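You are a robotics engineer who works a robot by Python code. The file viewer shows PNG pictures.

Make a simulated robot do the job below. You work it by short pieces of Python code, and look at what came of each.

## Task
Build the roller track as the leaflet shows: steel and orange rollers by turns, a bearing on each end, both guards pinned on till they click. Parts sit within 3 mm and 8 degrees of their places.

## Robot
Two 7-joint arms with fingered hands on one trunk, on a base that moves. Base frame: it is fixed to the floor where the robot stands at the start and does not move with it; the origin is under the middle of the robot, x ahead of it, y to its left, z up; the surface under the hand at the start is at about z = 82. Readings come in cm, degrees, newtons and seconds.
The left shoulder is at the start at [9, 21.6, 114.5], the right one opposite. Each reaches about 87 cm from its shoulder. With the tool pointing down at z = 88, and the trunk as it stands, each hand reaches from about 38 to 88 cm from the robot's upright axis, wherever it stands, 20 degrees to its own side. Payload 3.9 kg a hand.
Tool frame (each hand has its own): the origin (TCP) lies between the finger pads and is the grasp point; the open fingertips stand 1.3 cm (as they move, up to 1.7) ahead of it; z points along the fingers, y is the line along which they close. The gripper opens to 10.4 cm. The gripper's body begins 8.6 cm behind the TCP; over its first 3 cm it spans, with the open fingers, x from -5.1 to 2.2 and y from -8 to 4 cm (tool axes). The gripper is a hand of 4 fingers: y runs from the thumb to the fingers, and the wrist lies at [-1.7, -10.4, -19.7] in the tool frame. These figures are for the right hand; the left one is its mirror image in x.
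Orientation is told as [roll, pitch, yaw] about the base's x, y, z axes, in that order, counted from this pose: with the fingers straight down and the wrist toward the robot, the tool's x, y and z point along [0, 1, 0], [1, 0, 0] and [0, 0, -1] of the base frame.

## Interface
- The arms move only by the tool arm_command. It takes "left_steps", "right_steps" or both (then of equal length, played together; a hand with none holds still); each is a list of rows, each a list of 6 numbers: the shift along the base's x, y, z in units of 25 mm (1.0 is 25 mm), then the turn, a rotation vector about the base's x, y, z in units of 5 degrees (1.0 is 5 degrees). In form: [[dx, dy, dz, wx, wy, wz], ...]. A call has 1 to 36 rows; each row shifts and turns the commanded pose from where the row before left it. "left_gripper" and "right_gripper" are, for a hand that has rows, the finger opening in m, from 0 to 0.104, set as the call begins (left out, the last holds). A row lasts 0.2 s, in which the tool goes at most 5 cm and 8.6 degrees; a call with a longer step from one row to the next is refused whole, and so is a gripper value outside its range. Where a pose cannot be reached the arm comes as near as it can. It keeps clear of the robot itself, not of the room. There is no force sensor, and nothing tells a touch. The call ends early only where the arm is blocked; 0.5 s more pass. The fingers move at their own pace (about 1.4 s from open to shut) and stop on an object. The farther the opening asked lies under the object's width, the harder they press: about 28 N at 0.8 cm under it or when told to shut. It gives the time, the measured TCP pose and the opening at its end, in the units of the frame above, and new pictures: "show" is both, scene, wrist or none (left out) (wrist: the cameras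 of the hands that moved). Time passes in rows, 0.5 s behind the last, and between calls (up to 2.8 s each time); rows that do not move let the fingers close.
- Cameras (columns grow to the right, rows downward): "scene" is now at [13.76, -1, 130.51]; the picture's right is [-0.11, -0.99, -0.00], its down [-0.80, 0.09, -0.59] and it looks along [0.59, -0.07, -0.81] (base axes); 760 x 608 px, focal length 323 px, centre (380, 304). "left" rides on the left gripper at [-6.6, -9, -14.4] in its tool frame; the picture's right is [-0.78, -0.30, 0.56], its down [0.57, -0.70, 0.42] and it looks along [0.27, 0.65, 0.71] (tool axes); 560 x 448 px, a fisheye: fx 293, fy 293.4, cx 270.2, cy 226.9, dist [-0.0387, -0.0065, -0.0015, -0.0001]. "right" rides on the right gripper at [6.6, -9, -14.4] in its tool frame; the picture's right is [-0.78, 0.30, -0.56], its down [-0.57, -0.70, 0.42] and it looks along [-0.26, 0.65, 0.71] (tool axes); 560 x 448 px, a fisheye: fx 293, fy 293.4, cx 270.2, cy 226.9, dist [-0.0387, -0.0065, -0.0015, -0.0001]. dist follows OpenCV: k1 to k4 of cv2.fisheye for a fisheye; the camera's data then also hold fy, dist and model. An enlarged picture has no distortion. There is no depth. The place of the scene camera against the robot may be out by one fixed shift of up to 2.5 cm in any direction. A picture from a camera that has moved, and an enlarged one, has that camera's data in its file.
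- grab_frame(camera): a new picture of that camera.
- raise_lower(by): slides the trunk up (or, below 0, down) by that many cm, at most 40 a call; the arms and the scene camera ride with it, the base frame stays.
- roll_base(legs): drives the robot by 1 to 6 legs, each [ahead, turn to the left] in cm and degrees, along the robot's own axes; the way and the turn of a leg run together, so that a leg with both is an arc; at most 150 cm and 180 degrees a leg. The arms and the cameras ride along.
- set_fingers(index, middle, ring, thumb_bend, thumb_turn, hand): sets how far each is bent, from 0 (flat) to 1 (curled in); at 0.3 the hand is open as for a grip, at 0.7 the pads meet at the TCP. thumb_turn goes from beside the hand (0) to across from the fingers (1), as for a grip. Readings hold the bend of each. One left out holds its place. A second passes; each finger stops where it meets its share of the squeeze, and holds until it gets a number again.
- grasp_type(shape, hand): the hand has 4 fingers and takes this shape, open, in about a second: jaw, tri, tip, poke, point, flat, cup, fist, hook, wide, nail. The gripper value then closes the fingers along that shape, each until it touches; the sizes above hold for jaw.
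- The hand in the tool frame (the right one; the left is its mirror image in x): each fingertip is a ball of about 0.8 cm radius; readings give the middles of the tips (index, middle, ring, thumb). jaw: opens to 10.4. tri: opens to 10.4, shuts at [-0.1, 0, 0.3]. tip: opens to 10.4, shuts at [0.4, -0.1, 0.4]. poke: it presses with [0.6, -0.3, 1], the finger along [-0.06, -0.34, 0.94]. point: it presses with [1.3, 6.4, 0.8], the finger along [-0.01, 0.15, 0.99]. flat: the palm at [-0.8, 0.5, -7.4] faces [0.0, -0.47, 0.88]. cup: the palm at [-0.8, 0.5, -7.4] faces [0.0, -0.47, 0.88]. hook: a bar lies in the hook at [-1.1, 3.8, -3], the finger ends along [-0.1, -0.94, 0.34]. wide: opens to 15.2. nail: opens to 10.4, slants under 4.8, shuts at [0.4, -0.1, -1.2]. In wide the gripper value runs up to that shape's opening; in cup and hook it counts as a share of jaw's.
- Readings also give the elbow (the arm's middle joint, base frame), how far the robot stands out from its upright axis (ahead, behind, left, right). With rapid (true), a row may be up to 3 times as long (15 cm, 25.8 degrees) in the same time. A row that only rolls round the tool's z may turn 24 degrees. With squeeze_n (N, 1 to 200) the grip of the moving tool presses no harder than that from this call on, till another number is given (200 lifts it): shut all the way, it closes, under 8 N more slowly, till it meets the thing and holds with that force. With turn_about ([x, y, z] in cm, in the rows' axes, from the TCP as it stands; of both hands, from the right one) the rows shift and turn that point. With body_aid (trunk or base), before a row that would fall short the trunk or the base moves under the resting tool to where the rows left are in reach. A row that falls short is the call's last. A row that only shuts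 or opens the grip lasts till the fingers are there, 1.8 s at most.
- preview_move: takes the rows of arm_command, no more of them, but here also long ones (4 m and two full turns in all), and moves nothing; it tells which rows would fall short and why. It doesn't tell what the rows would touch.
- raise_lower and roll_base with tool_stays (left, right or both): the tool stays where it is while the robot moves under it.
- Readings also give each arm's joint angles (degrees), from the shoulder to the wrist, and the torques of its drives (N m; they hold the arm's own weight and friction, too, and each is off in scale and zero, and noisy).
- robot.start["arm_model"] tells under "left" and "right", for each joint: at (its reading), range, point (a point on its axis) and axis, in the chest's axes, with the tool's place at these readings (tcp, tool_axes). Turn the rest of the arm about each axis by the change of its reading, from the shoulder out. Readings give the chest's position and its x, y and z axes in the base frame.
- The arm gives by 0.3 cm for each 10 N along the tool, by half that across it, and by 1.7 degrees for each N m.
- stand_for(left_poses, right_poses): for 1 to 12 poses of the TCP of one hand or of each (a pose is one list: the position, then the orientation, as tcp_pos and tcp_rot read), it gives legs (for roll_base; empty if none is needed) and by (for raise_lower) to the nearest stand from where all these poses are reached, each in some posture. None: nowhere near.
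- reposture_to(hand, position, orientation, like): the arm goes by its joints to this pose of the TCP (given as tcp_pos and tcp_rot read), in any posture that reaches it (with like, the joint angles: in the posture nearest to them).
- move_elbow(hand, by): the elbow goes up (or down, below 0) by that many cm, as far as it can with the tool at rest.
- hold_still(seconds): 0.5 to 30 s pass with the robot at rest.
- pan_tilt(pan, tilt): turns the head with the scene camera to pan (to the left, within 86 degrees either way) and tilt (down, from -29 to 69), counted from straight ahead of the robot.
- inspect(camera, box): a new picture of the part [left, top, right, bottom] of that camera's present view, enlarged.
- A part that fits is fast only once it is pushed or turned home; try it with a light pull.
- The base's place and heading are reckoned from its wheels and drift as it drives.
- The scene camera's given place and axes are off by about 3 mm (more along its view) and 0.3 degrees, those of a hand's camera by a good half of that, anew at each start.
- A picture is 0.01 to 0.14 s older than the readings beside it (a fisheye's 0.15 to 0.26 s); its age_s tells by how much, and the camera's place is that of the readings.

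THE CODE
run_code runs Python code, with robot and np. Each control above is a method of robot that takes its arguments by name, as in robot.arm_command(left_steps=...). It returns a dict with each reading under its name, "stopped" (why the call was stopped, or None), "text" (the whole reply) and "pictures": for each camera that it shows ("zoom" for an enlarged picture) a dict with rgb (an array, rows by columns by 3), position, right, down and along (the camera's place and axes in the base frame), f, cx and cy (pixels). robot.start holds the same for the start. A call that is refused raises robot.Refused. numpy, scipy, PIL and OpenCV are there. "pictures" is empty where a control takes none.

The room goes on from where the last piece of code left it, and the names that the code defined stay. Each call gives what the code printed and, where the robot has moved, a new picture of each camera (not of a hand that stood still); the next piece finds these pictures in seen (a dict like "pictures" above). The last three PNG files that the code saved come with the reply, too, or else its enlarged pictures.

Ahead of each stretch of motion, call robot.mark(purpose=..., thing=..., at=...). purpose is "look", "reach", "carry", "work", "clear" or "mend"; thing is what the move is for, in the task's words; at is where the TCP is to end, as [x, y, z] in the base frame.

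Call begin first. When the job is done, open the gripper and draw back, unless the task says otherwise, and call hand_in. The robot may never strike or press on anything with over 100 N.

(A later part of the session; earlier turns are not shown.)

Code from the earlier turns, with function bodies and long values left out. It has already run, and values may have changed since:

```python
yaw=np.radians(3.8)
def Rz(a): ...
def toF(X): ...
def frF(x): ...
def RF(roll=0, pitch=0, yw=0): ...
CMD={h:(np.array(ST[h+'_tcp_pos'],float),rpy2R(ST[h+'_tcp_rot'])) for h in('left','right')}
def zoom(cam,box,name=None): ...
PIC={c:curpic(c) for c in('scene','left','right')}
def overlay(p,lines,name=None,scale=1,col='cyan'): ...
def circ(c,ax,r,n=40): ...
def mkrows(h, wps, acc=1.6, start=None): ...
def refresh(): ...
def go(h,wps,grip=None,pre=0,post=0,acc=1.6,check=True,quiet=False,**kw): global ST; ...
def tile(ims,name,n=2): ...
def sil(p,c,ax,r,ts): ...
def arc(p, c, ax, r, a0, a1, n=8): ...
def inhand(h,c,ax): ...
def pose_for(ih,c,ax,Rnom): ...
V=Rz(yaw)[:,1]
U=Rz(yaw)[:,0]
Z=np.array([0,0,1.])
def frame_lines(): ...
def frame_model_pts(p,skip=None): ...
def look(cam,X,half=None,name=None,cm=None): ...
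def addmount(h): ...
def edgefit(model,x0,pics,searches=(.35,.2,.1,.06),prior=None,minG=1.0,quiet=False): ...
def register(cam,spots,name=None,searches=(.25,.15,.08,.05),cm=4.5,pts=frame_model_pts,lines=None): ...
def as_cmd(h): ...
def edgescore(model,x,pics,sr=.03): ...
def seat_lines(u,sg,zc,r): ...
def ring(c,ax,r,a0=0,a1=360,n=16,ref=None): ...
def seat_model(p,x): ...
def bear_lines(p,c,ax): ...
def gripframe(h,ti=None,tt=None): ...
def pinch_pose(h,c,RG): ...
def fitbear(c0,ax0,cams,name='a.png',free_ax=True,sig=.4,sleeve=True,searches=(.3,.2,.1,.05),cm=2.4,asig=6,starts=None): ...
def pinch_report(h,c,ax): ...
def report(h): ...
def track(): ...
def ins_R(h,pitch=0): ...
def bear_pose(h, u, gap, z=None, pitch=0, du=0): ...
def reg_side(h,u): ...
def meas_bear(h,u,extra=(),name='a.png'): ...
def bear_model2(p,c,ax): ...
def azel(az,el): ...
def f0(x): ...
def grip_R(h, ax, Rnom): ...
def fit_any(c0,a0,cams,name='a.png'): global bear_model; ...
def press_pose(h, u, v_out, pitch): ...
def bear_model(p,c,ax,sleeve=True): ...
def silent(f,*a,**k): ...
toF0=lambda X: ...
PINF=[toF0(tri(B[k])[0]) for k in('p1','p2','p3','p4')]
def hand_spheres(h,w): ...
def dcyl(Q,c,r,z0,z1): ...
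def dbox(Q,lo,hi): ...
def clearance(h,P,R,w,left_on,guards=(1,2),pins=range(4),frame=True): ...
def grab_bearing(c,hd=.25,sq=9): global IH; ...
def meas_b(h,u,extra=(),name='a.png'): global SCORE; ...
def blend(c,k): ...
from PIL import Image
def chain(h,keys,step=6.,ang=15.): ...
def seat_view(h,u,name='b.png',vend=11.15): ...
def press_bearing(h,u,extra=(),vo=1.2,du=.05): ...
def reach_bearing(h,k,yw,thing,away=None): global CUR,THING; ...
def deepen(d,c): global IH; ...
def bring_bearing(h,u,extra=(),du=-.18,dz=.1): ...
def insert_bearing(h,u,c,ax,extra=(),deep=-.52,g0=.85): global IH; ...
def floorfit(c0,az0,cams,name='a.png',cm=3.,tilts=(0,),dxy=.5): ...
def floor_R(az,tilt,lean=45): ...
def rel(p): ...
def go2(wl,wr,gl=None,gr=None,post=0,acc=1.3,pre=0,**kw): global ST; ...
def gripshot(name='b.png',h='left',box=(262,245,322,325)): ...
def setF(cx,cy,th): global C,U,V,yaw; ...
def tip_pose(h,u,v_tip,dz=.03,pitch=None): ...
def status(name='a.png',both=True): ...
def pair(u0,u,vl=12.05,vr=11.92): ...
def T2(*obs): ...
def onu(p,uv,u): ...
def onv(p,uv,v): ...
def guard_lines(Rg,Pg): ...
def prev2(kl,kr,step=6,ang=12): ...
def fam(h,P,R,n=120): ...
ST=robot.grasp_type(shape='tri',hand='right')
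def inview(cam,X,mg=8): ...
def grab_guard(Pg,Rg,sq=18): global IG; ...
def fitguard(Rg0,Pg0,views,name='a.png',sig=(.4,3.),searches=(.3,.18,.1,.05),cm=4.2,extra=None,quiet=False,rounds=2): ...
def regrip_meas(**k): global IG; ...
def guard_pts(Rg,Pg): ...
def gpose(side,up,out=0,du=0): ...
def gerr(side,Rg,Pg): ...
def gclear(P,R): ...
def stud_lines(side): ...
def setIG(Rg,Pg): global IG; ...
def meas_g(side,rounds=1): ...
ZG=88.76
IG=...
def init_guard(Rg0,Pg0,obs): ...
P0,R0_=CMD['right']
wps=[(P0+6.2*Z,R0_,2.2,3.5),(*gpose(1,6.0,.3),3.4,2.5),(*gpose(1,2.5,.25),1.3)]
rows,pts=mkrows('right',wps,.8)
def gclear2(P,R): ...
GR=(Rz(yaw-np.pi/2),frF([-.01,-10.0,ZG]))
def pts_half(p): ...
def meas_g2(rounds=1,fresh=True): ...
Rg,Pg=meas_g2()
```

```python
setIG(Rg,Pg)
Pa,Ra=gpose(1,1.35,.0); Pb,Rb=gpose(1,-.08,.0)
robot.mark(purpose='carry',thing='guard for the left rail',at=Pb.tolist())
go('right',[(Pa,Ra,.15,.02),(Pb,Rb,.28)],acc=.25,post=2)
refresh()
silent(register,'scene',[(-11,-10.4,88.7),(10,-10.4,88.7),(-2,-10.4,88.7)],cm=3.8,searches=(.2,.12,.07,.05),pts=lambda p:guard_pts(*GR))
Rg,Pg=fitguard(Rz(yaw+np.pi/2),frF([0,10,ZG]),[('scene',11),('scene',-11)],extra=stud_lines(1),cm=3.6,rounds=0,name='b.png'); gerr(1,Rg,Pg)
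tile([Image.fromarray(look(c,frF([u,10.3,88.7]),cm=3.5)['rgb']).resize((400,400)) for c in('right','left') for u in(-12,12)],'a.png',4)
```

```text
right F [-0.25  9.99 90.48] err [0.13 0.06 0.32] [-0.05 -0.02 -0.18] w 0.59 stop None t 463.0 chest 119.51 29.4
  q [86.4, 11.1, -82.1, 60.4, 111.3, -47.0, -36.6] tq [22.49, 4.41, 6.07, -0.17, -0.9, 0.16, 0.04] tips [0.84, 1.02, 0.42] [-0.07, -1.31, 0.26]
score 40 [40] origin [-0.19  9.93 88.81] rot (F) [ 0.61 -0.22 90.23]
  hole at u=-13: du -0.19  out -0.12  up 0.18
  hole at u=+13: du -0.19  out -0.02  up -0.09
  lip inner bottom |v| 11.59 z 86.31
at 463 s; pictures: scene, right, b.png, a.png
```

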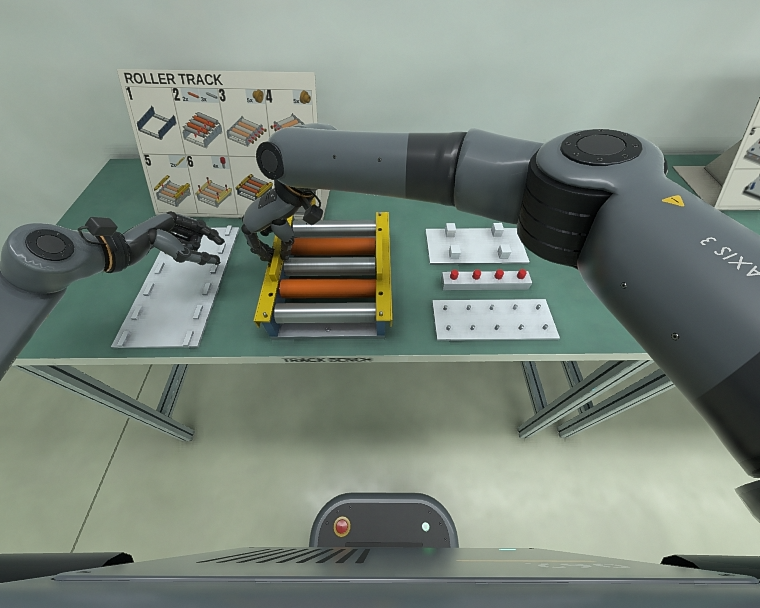

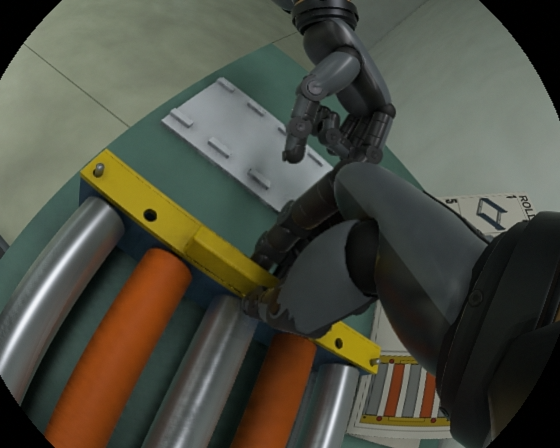

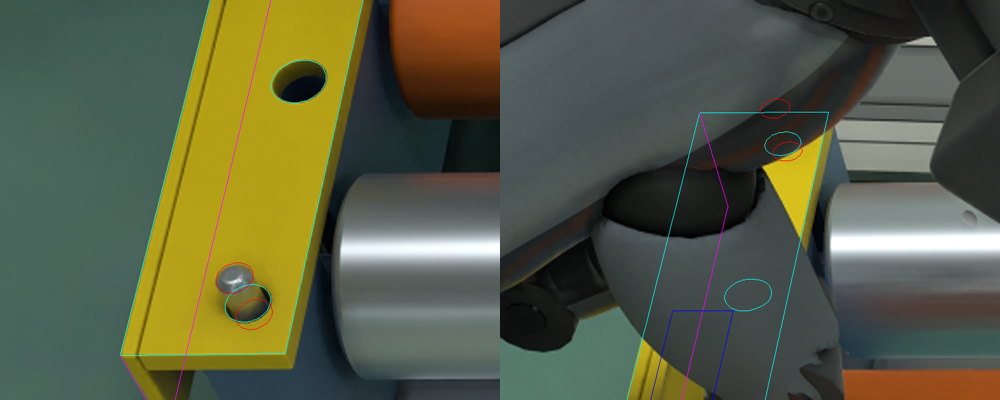

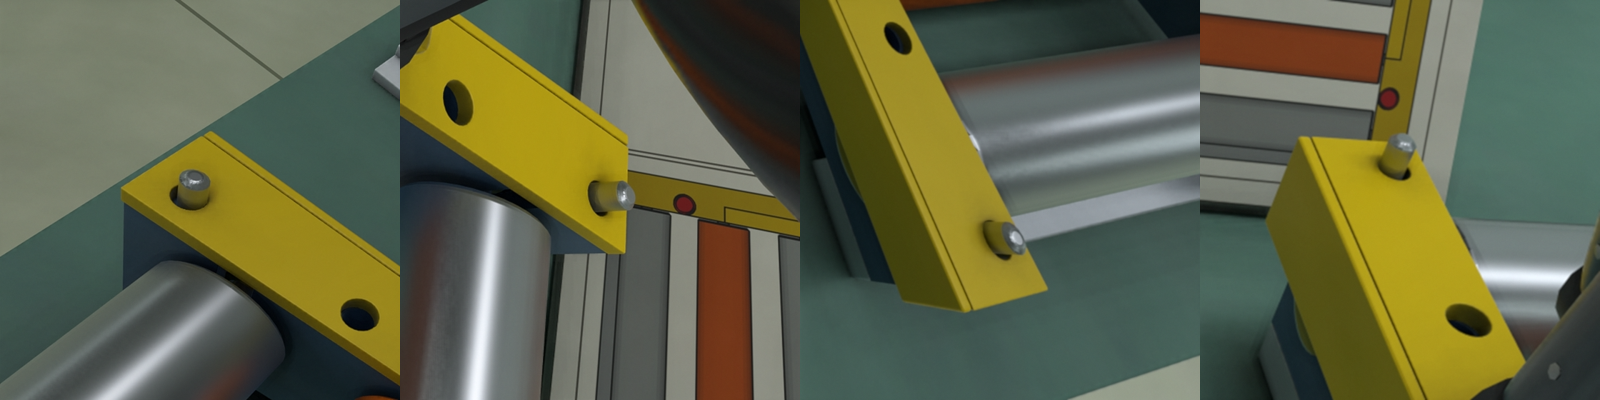

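```python
p1=look('scene',frF([-1,-25.1,85]),cm=2.4); p2=look('scene',frF([-1,-34.2,85]),cm=2.4)
def pin_lines(c,ax,hh=1.5,r=.75,sl=1.6):
    return [circ(c,ax,r),circ(c+hh*ax,ax,r),(circ(c+(hh+sl)*ax,ax,.39),'yellow')]
p3=zoom('scene',[205,150,240,178]); 
pl=zoom('left',[60,105,200,205])
tile([overlay(p1,pin_lines(frF([-1.0,-25.1,85.7]),-Z)),overlay(p2,pin_lines(frF([-1.0,-34.25,85.7]),-Z)),Image.fromarray(p3['rgb']),Image.fromarray(pl['rgb'])],'a.png',2)
print(PINF)
```

```text
[array([ -1.  , -25.08,  85.57]), array([ -1.04, -29.62,  85.67]), array([ -1.08, -34.19,  85.72]), array([ -1.09, -38.71,  85.76])]
at 463 s; pictures: a.png
```

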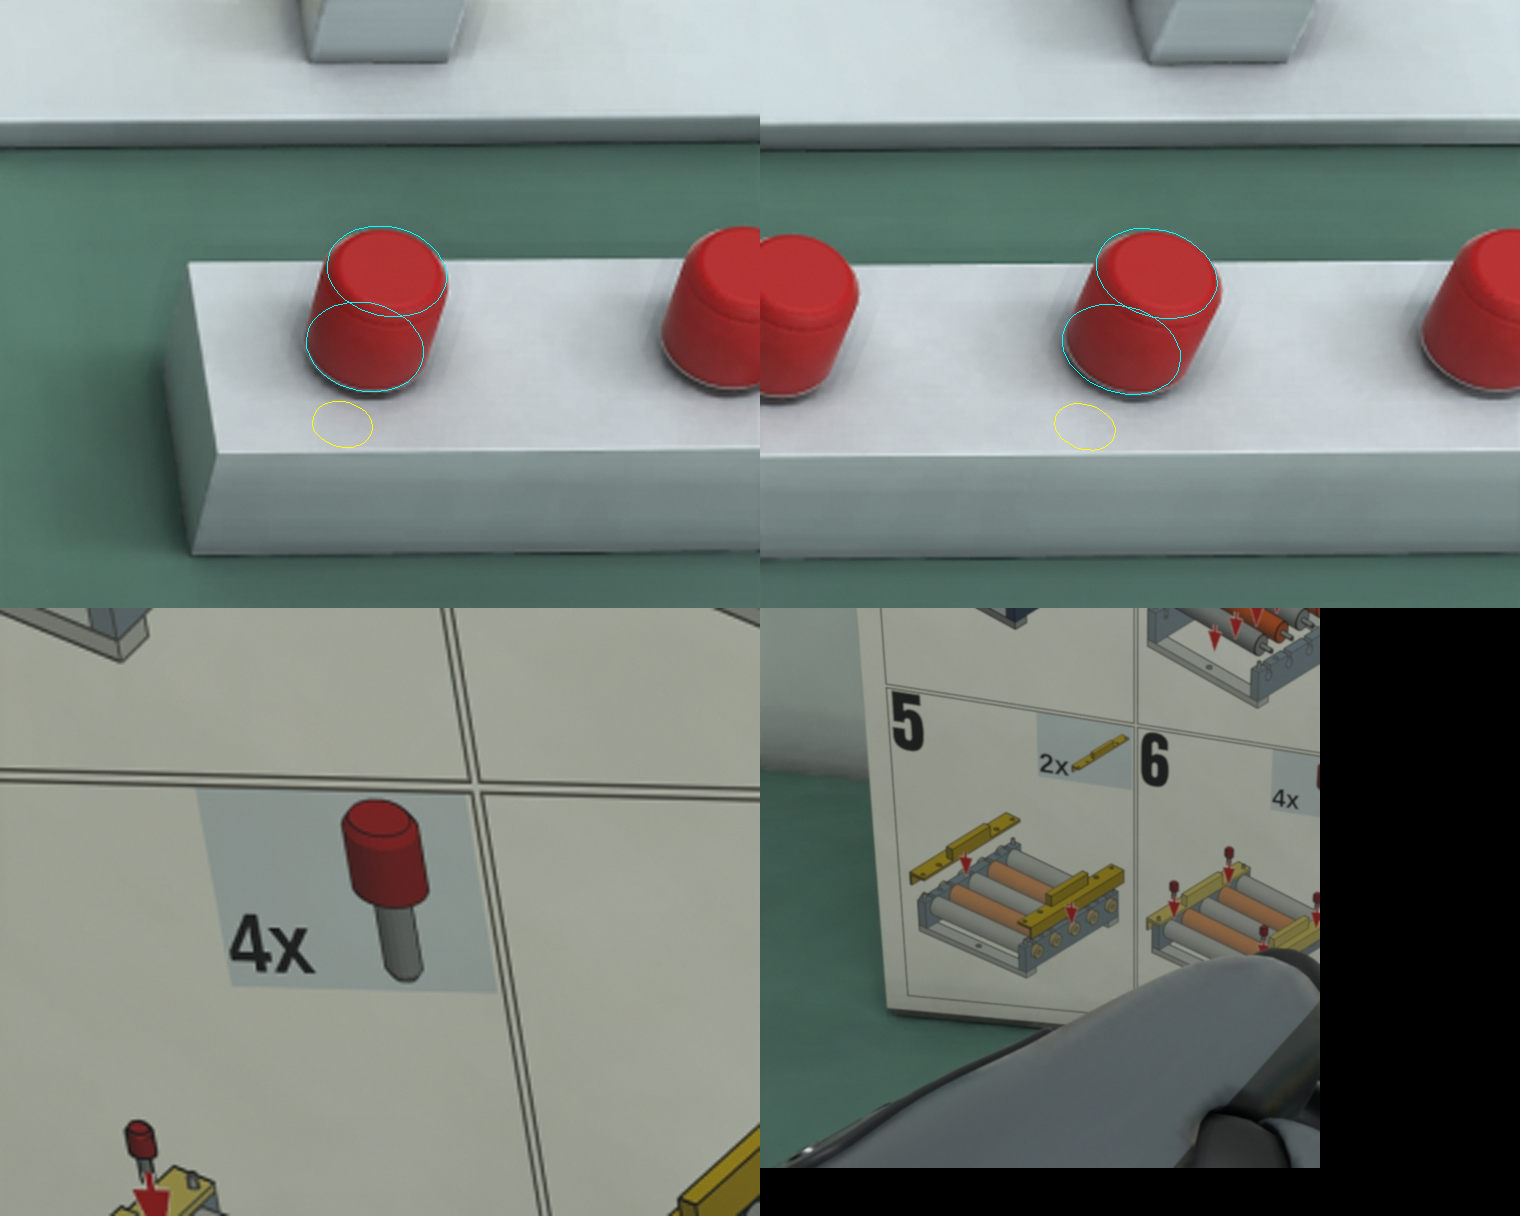

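```python
PH=dict(r=.75,h=1.6,rt=.6,sr=.37,sl=1.9)
def pin_model(p,c,ax,shank=True):
    parts=[sil(p,c,ax,PH['r'],np.linspace(.3,PH['h']-.2,7)),ring(c,ax,PH['rt'],n=14),arc(p,c+(PH['h']-.03)*ax,ax,PH['r']-.02,-70,70,9)]
    if shank: parts+=[sil(p,c,ax,PH['sr'],np.linspace(PH['h']+.75,PH['h']+PH['sl']-.3,7)),arc(p,c+(PH['h']+PH['sl']-.15)*ax,ax,PH['sr']-.02,-50,50,5)]
    X=[];T=[]
    for a,b in parts: X+=a;T+=b
    return X,T
def pin_lines(c,ax):
    return [circ(c,ax,PH['rt']),circ(c+.15*ax,ax,PH['r']),circ(c+PH['h']*ax,ax,PH['r']),(circ(c+(PH['h']+PH['sl']-.15)*ax,ax,PH['sr']),'yellow')]
def fitpin(c0,ax0,cams,shank=True,name='a.png',sig=.35,asig=6,cm=2.6,searches=(.25,.15,.08,.05),extra=(),free=True):
    c0=np.array(c0,float); ax0=np.array(ax0,float); e1=np.cross(ax0,U); e1/=np.linalg.norm(e1); e2=np.cross(ax0,e1)
    pics=[look(c,c0+(1.6 if shank else .8)*ax0,cm=cm) for c in cams]
    def pose(x):
        a=ax0+np.radians(x[3])*e1+np.radians(x[4])*e2; return c0+x[:3],a/np.linalg.norm(a)
    model=lambda p,x:pin_model(p,*pose(x),shank=shank); sg=np.r_[[sig]*3,[asig if free else .01]*2]; best=[]
    st=[np.zeros(5)]+[np.r_[d,0,0] for d in(.2*U,-.2*U,.2*V,-.2*V,.25*Z,-.25*Z)]+([np.r_[0,0,0,a,b] for a,b in((5,0),(-5,0),(0,5),(0,-5))] if free else [])
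    for s in st:
        x=edgefit(model,s,pics,searches,prior=lambda x:x/sg,minG=.4,quiet=True); best.append((edgescore(model,x,pics),x))
    best.sort(key=lambda b:-b[0]); c,ax=pose(best[0][1])
    tile([(lambda i:i.resize((500,500*i.height//i.width)))(overlay(p,pin_lines(c,ax)+list(extra))) for p in pics],name,3)
    print('score',[int(b[0]) for b in best],'top',toF(c),'axis',(Rz(yaw).T@ax).round(3).tolist()); return c,ax
PINF=[np.array([-1.02,v,85.65]) for v in(-25.12,-29.7,-34.28,-38.85)]
RP=RF(0,0,80); PC=np.array([-.12,.12,-.1])   # pin's top centre in the tool frame
def pinpose(c): return np.array(c)-RP@PC,RP
P0,R0_=CMD['right']; Pp,_=pinpose(frF(PINF[0]))
robot.mark(purpose='reach',thing='pin',at=Pp.tolist())
go('right',[(P0+5*Z,R0_,2,2.5),(np.r_[Pp[:2],95],RP,4.2,3),(Pp+2.3*Z,RP,2)],grip=2.9,pre=3,post=2,acc=1.1)
refresh(); addmount('right')
silent(register,'scene',[(-11,-10.4,88.7),(10,-10.4,88.7),(-11,10.4,88.7),(10,10.4,88.7)],cm=3.8,searches=(.2,.12,.07,.05),pts=lambda p:guard_pts(*GR))
GLr=fitguard(Rz(yaw+np.pi/2),frF([0,10,ZG]),[('scene',11),('scene',-11)],extra=stud_lines(1),cm=3.6,rounds=0,name='b.png'); gerr(1,*GLr)
as_cmd('right'); c,ax=fitpin(frF(PINF[0]),-Z,['right'],shank=False,free=False)
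```

```text
right F [ -1.05 -25.37  88.13] err [ 0.11 -0.16  0.28] [ 0.03  0.2  -0.02] w 2.79 stop None t 468.7 chest 119.52 29.4
  q [73.9, 66.1, -85.2, 98.7, 119.2, -43.0, -49.7] tq [19.65, 4.72, 7.63, -0.29, -0.59, 0.52, -0.01] tips [0.84, 2.26, 0.42] [0.0, -2.28, 0.29]
score 68 [68] origin [-0.09  9.94 88.77] rot (F) [-0.01 -0.14 90.01]
  hole at u=-13: du -0.09  out -0.06  up 0.01
  hole at u=+13: du -0.09  out -0.06  up 0.01
  lip inner bottom |v| 11.60 z 86.28
score [33, 33, 33, 33, 33, 33, 32] top [ -1.28 -25.1   86.07] axis [0.0, 0.0, -1.0]
at 469 s; pictures: scene, right, b.png, a.png
```

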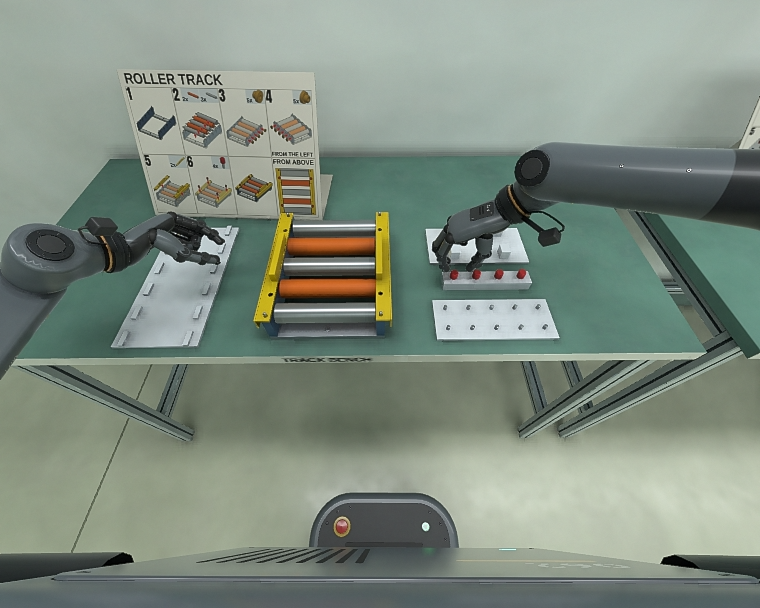

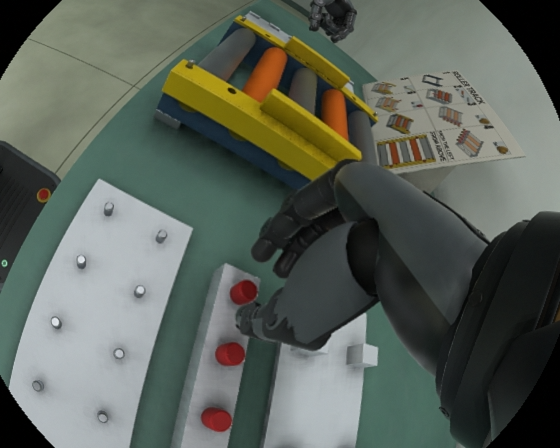

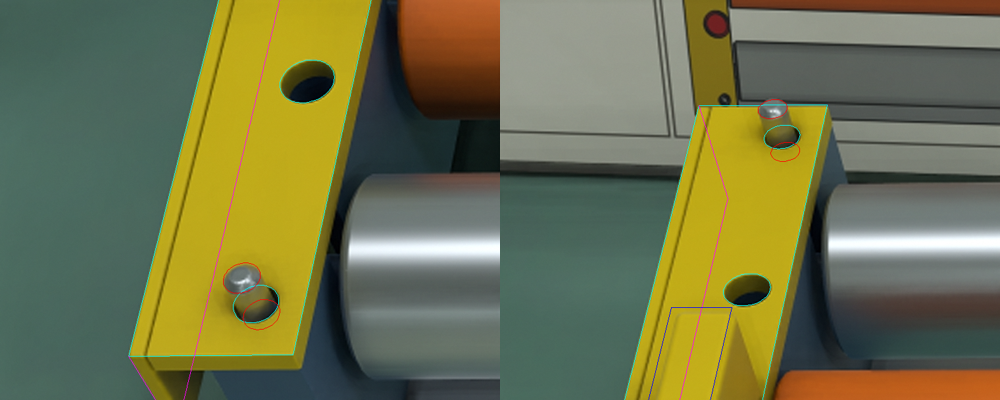

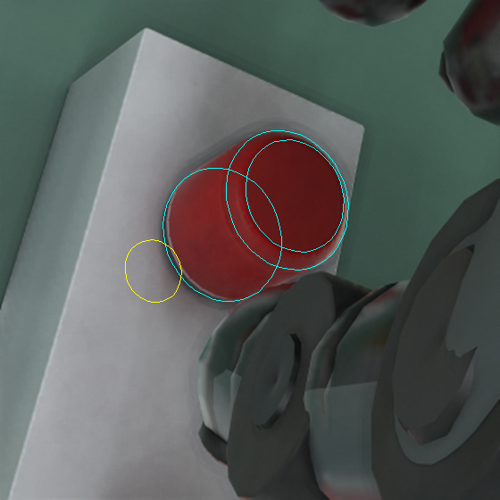

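```python
GL=(Rz(yaw+np.pi/2),frF([-.03,9.98,ZG]))
def pts_g(p):
    A,B=guard_pts(*GR); A2,B2=guard_pts(*GL); return np.r_[A,A2],np.r_[B,B2]
def lines_g(): return guard_lines(*GR)+guard_lines(*GL)
GSP=[(-11,-10.4,88.7),(10,-10.4,88.7),(-11,10.4,88.7),(10,10.4,88.7)]
def reg_g(cam,spots=GSP,**k): return silent(register,cam,spots,cm=3.8,searches=(.25,.14,.08,.05),pts=pts_g,lines=lines_g,**k)
print(reg_g('scene'))
PIC['right'].pop('_d',None); dcmd=as_cmd('right').copy(); PIC['right'].pop('_d',None); print('as cmd',dcmd)
print(reg_g('right',name='r.png'))
pics=[look(c,frF(PINF[i])-.8*Z,cm=2.0) for i in range(3) for c in('scene','right')]
for j,p in enumerate(pics): p['_i']=j//2
def model(p,x):
    PH['r'],PH['h'],PH['rt']=.77+x[0],1.55+x[1],.6+x[2]; i=p['_i']; return pin_model(p,frF(PINF[i]+np.r_[x[4+2*i:6+2*i],x[3]]),-Z,shank=False)
x=edgefit(model,np.zeros(10),pics,(.2,.12,.07,.05),prior=lambda x:x/.3,minG=.4); model(pics[0],x); print(x,PH)
PN=[PINF[i]+np.r_[x[4+2*i:6+2*i],x[3]] for i in range(3)]; print(PN)
tile([(lambda i:i.resize((400,400*i.height//i.width)))(overlay(p,pin_lines(frF(PN[p['_i']]),-Z)[:3])) for p in pics],'a.png',2)
```

```text
[ 0.02 -0.12  0.02  0.08  0.06  0.01]
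as cmd [-0.04  0.11 -0.17 -0.06 -0.13  0.03]
[ 0.   -0.13  0.09  0.02  0.06 -0.02]
fit n 222 median 0.006 inliers 1.0
[ 0.02 -0.04  0.05  0.17 -0.05  0.03 -0.07  0.03 -0.07  0.02] {'r': np.float64(0.792276136346586), 'h': np.float64(1.5065634907300502), 'rt': np.float64(0.6515861105146448), 'sr': 0.37, 'sl': 1.9}
[array([ -1.07, -25.09,  85.82]), array([ -1.09, -29.67,  85.82]), array([ -1.09, -34.26,  85.82])]
at 469 s; pictures: r.png, a.png
```

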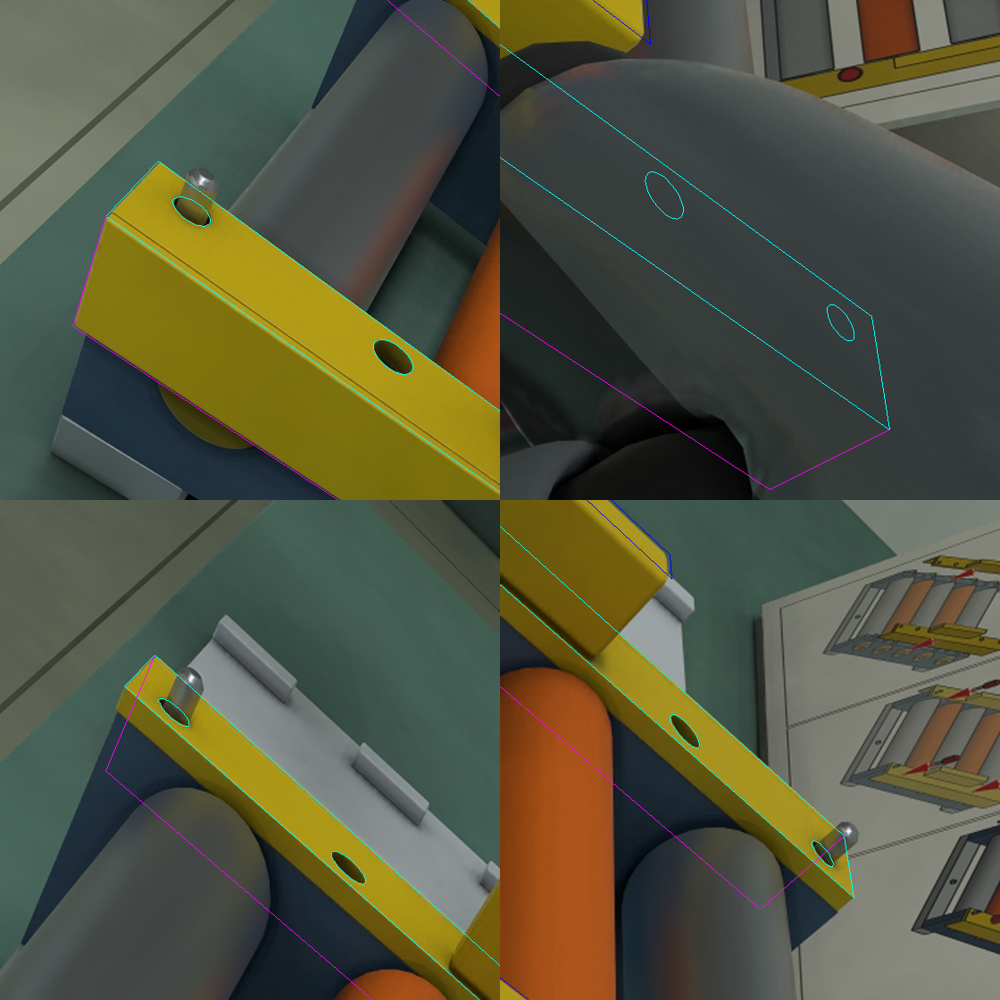

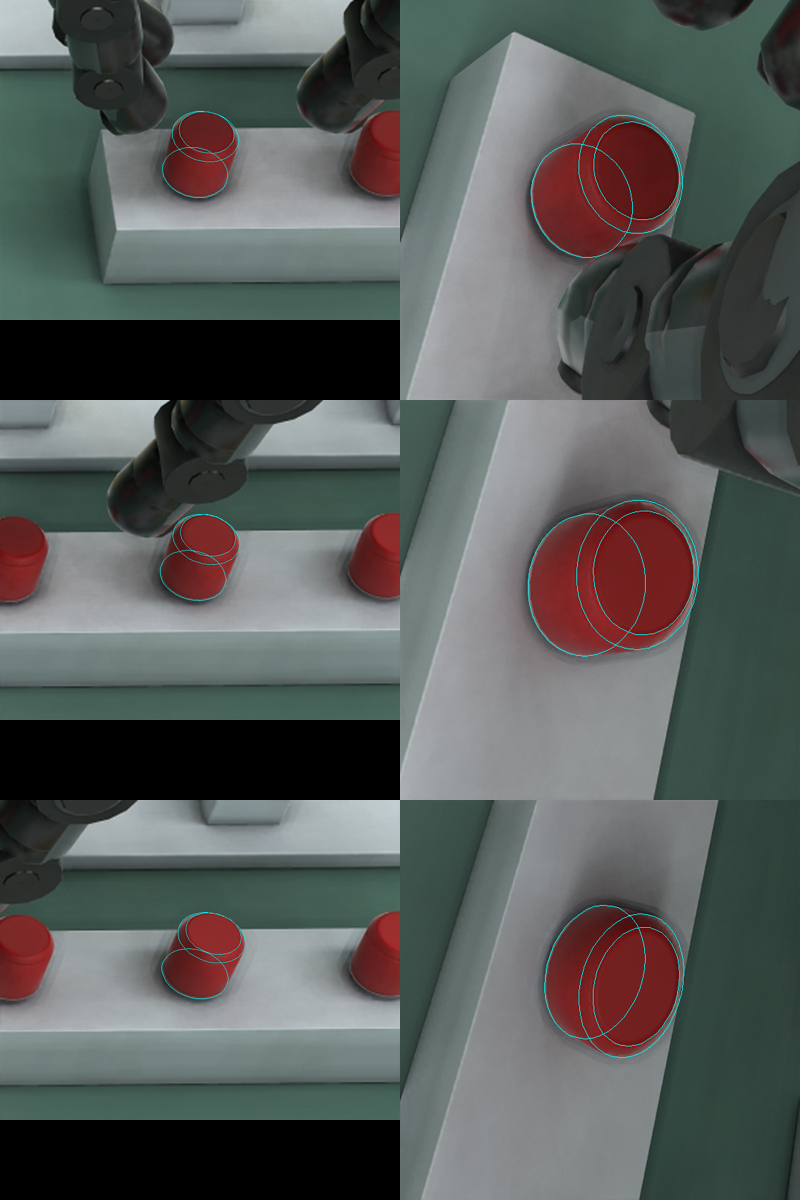

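```python
PH.update(r=.8,h=1.55,rt=.65)
PINF=[np.array([-1.08,v,85.82]) for v in(-25.09,-29.67,-34.26,-38.85)]
as_cmd('right'); c,ax=fitpin(frF(PINF[0]+[0,.2,-.25]),-Z,['right'],shank=False,free=False,sig=.1,name='b.png')
def pin_report(c,ax):
    P,R=CMD['right']; print('pin in tool: top',(R.T@(c-P)).round(2),'axis',(R.T@ax).round(3),'tips',ST['right_fingertips'])
Pp,_=pinpose(c)
go('right',[(Pp,RP,.8)],acc=.6,post=1,quiet=True)
go('right',[],grip=0,post=5,squeeze_n=12)
refresh(); as_cmd('right'); c,ax=fitpin(c,-Z,['right'],shank=False,sig=.15,asig=3); pin_report(c,ax); IH=inhand('right',c,ax)
look('scene',c,cm=3.5,name='b.png');
```

```text
score [36, 36, 36, 35, 35, 35, 35] top [ -1.06 -24.88  85.58] axis [0.0, -0.0, -1.0]
right F [ -1.23 -25.07  85.63] err [-0.04 -0.09  0.15] [ 0.03  0.2  -0.02] w 0.76 stop None t 471.9 chest 119.52 29.4
  q [71.8, 63.9, -85.5, 97.0, 117.9, -41.4, -50.5] tq [20.58, 4.52, 7.85, 0.61, -0.2, 0.62, 0.02] tips [0.76, 1.23, 0.45] [0.0, -1.23, 0.25]
score [17, 17, 17, 17, 17, 17, 17, 17, 17, 17, 17] top [ -1.03 -24.76  85.66] axis [-0.008, -0.024, -1.0]
pin in tool: top [-0.12  0.24 -0.17] axis [ 0.   -0.03  1.  ] tips [[0.76, 1.23, 0.45], [-1.05, 1.08, 0.4], [-2.94, -0.74, -6.16], [0.0, -1.23, 0.25]]
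at 472 s; pictures: scene, right, a.png, b.png
```

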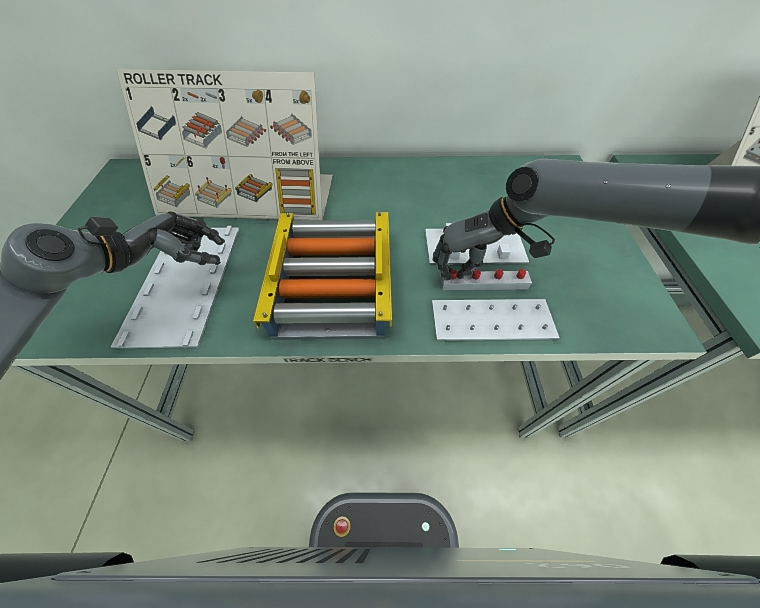

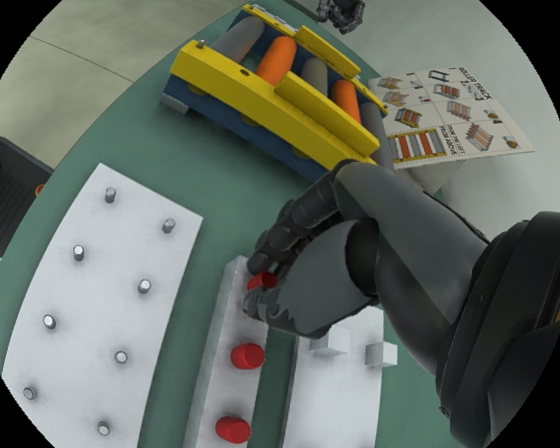

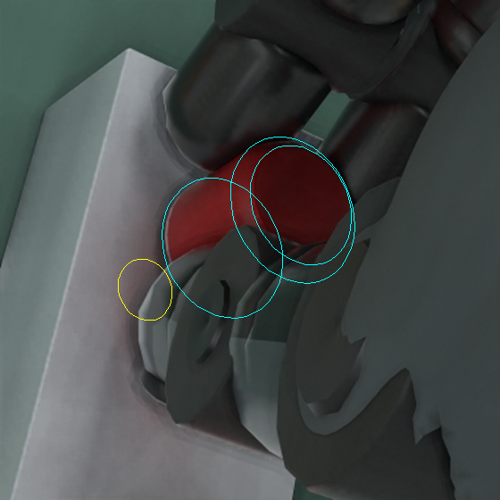

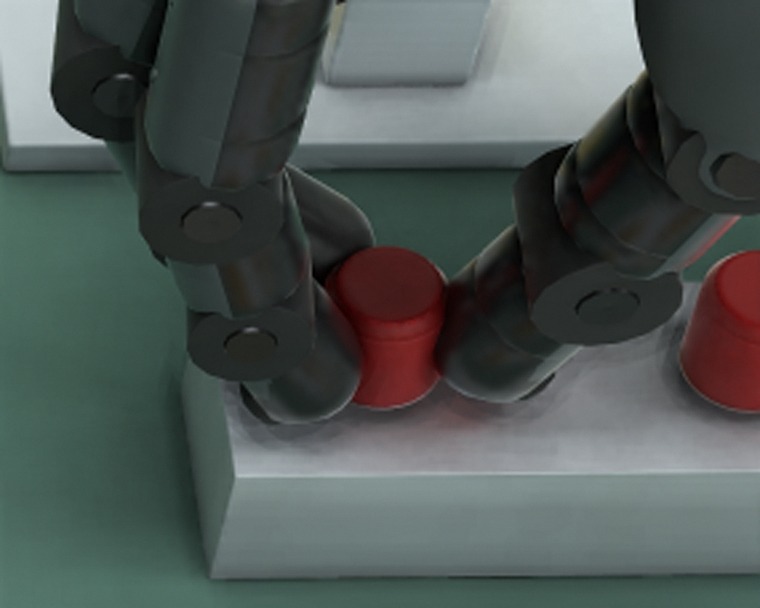

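```python
LP=PH['h']+PH['sl']
def pin_pose(u,v,up):
    # up: height of the shank's tip over the guard's top
    return pose_for(IH,frF([u,v,ZG+up+PH['h']+PH['sl']]),-Z,RP)
def hole_lines(u,v): return [(circ(frF([u,v,ZG]),Z,.465),'lime')]
def meas_p(u,v,cams=('right','scene','left'),shank=True,**k):
    refresh()
    for cam in cams: reg_g(cam)
    P,R=CMD['right']; c,ax=fitpin(P+R@IH[0],R@IH[1],cams,extra=hole_lines(u,v),shank=shank,**k)
    e=toF(c+(PH['h']+PH['sl'])*ax); b=toF(c+PH['h']*ax)
    print('TIP du %.2f dv %.2f up %.2f | head bottom over guard %.2f'%(e[0]-u,e[1]-v,e[2]-ZG,b[2]-ZG),[PIC[k_]['_d'][:3].round(2).tolist() for k_ in cams]); pin_report(c,ax); return c,ax
IH=(IH[0],np.array([0,-.01,1.])/np.hypot(.01,1))
P0,R0_=CMD['right']; u,v=-8.4,-10
robot.mark(purpose='carry',thing='pin',at=pin_pose(u,v,-1.9)[0].tolist())
go('right',[(P0+2.4*Z,R0_,.7,.3),(P0+9*Z,R0_,2.8,3.5),(*pin_pose(u,v,2.4),3,1.5),(*pin_pose(u,v,.6),1.0)],acc=.8,post=2)
c,ax=meas_p(u,v)
```

```text
right F [ -8.49 -10.19  92.75] err [0.08 0.03 0.12] [-0.11 -0.18 -0.02] w 0.79 stop None t 475.6 chest 119.54 29.4
  q [87.7, 59.0, -94.8, 118.2, 95.4, -31.3, -9.0] tq [18.39, 3.84, 7.59, -0.32, -1.16, 0.92, 0.09] tips [0.76, 1.23, 0.45] [0.1, -1.24, 0.33]
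score [100, 100, 100, 100, 99, 98, 67, 67, 64, 61, 56] top [ -8.3  -10.08  92.94] axis [-0.0, -0.053, -0.999]
TIP du 0.10 dv -0.26 up 0.74 | head bottom over guard 2.63 [[-0.04, -0.24, 0.13], [0.03, -0.12, 0.02], [-0.06, 0.03, -0.19]]
pin in tool: top [-0.24  0.18 -0.3 ] axis [-0.01 -0.06  1.  ] tips [[0.76, 1.23, 0.45], [-1.06, 1.02, 0.32], [-2.98, -0.37, -6.51], [0.1, -1.24, 0.33]]
at 476 s; pictures: scene, right, a.png
```

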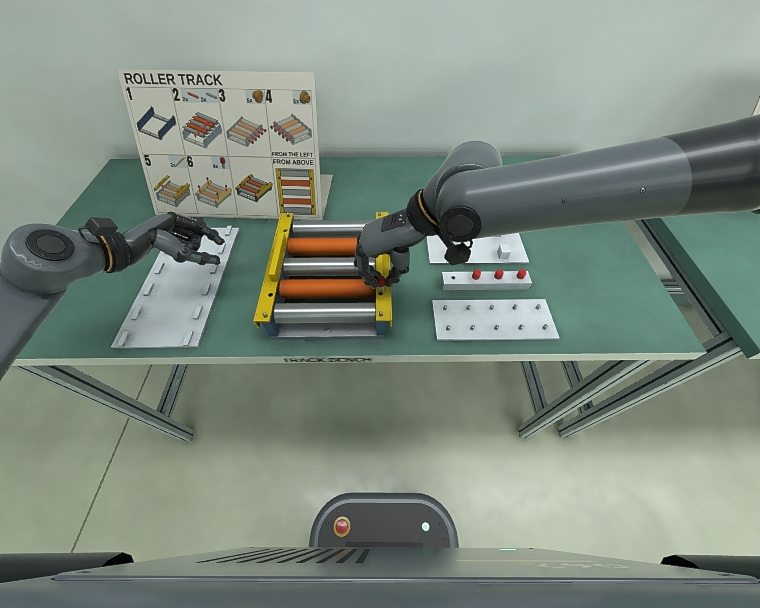

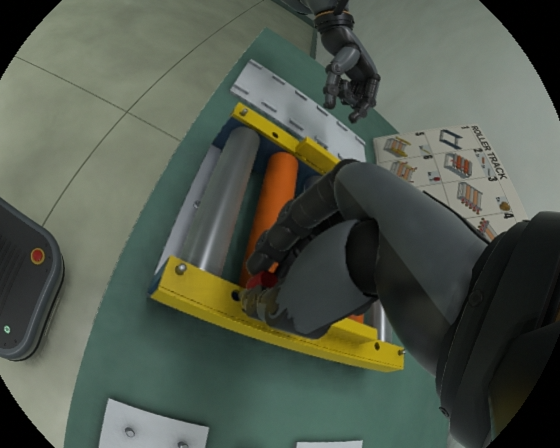

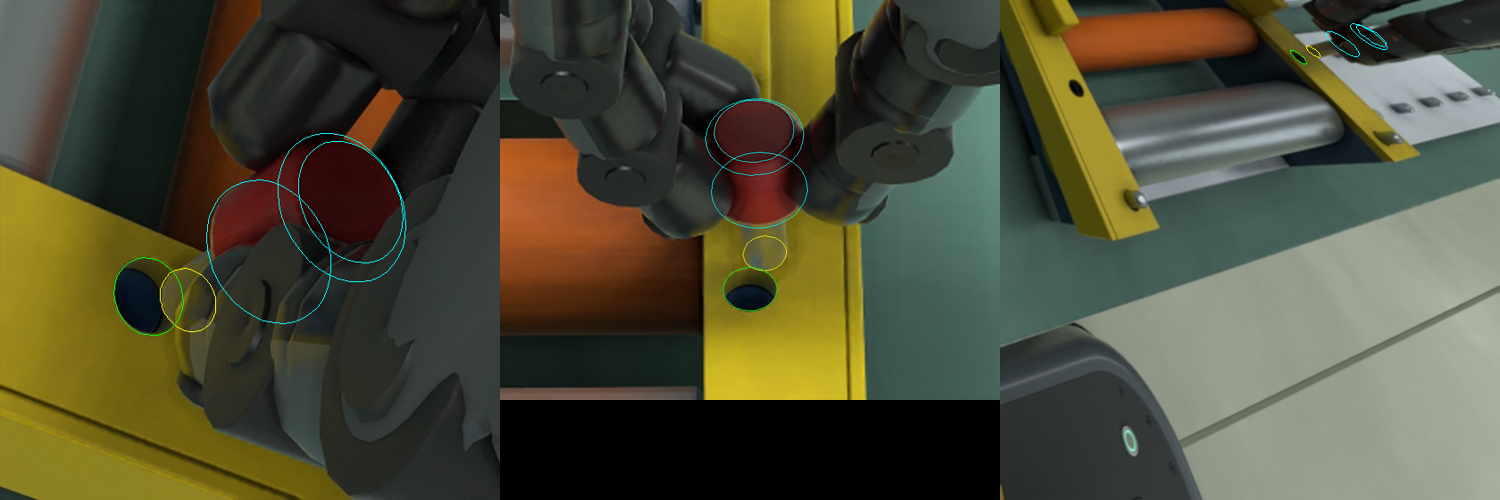

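```python
def shank_view(c,ax,u,v,cams=('right','scene','left'),name='b.png'):
    ims=[];im2=[]
    for cam in cams:
        p=look(cam,c+3.0*ax,cm=1.5); f=lambda i:i.resize((500,500*i.height//i.width))
        a=np.clip((p['rgb']/255.)**.65*255,0,255).astype(np.uint8); q=dict(p); q['rgb']=a
        ims.append(f(Image.fromarray(a))); im2.append(f(overlay(q,pin_lines(c,ax)+hole_lines(u,v))))
    tile(ims+im2,name,len(cams))
shank_view(c,ax,u,v)
```

```text
at 476 s; pictures: b.png
```

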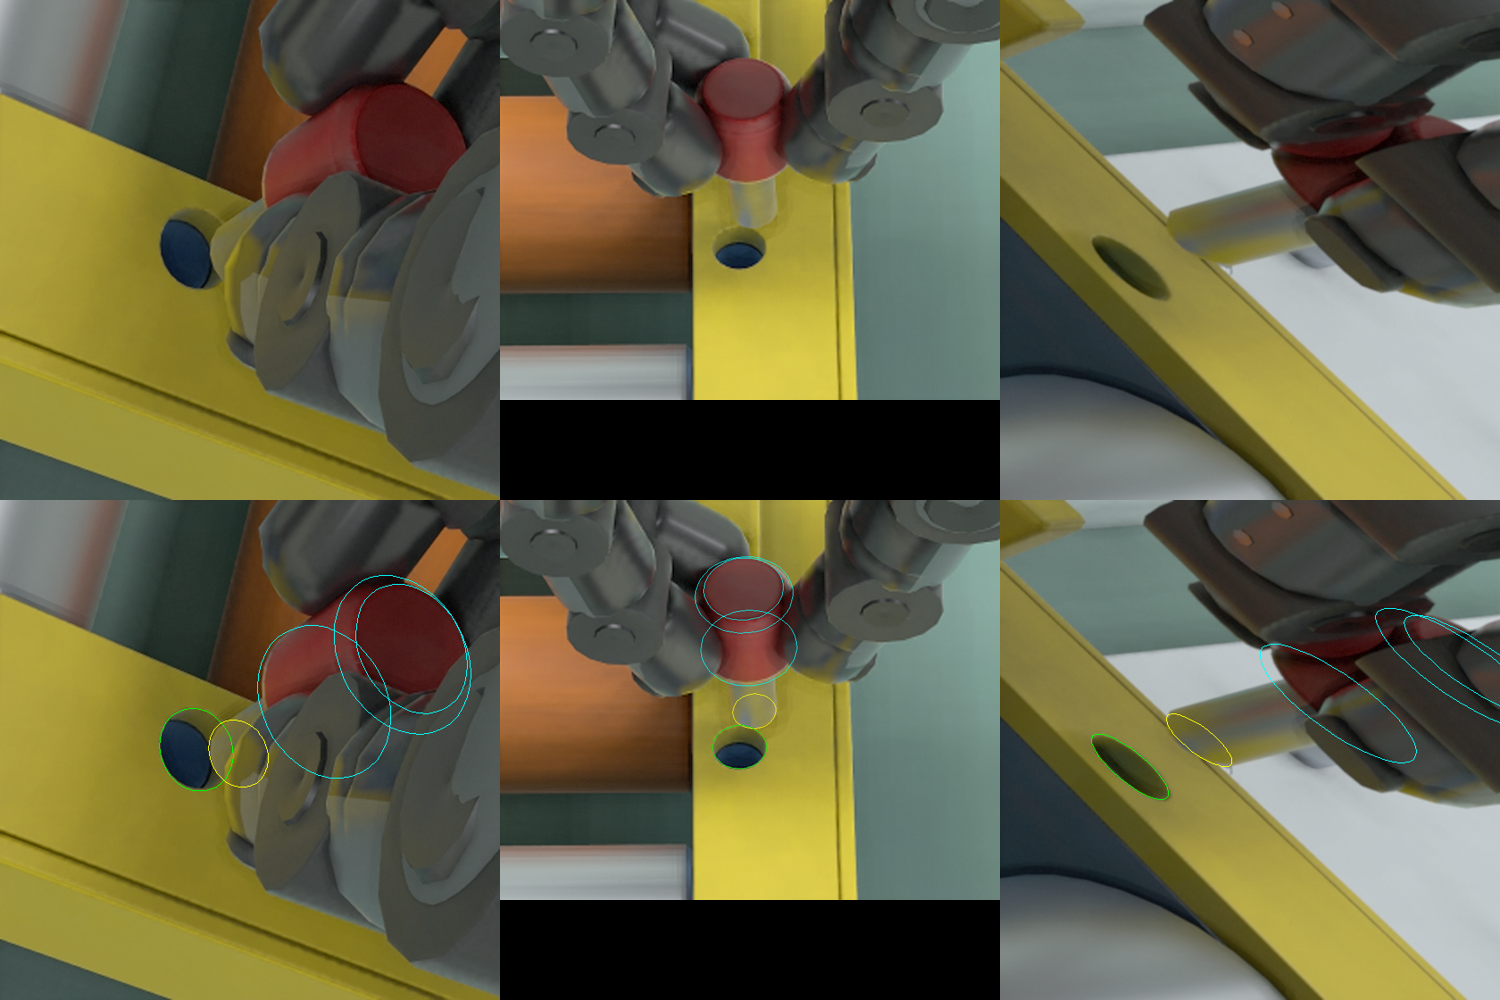

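```python
PH.update(sr=.39,sl=1.92)
IH=inhand('right',c,ax)
robot.mark(purpose='work',thing='pin',at=pin_pose(u,v,-1.92)[0].tolist())
go('right',[(*pin_pose(u,v,.3),.5,.08),(*pin_pose(u,v,-1.15),.33)],acc=.4,post=2)
c,ax=meas_p(u,v,shank=False); shank_view(c,ax,u,v)
```

```text
right F [ -8.75 -10.13  91.1 ] err [-0.09 -0.01  0.33] [ 0.07 -0.22 -0.02] w 0.76 stop None t 477.9 chest 119.54 29.4
  q [84.2, 59.3, -94.7, 118.0, 94.7, -27.5, -11.2] tq [16.81, 3.71, 5.96, 0.38, -0.97, 0.45, 0.01] tips [0.77, 1.13, 0.48] [-0.01, -1.21, 0.35]
score [61, 61, 60, 60, 58, 53, 53, 51, 45, 41, 34] top [-8.47 -9.99 91.33] axis [0.008, -0.004, -1.0]
TIP du -0.05 dv -0.00 up -0.90 | head bottom over guard 1.02 [[-0.01, -0.05, 0.02], [0.01, -0.04, -0.07], [-0.08, 0.02, -0.18]]
pin in tool: top [-0.16  0.2  -0.56] axis [-0.02 -0.07  1.  ] tips [[0.77, 1.13, 0.48], [-1.06, 1.02, 0.32], [-2.98, -0.37, -6.51], [-0.01, -1.21, 0.35]]
at 478 s; pictures: scene, right, a.png, b.png
```

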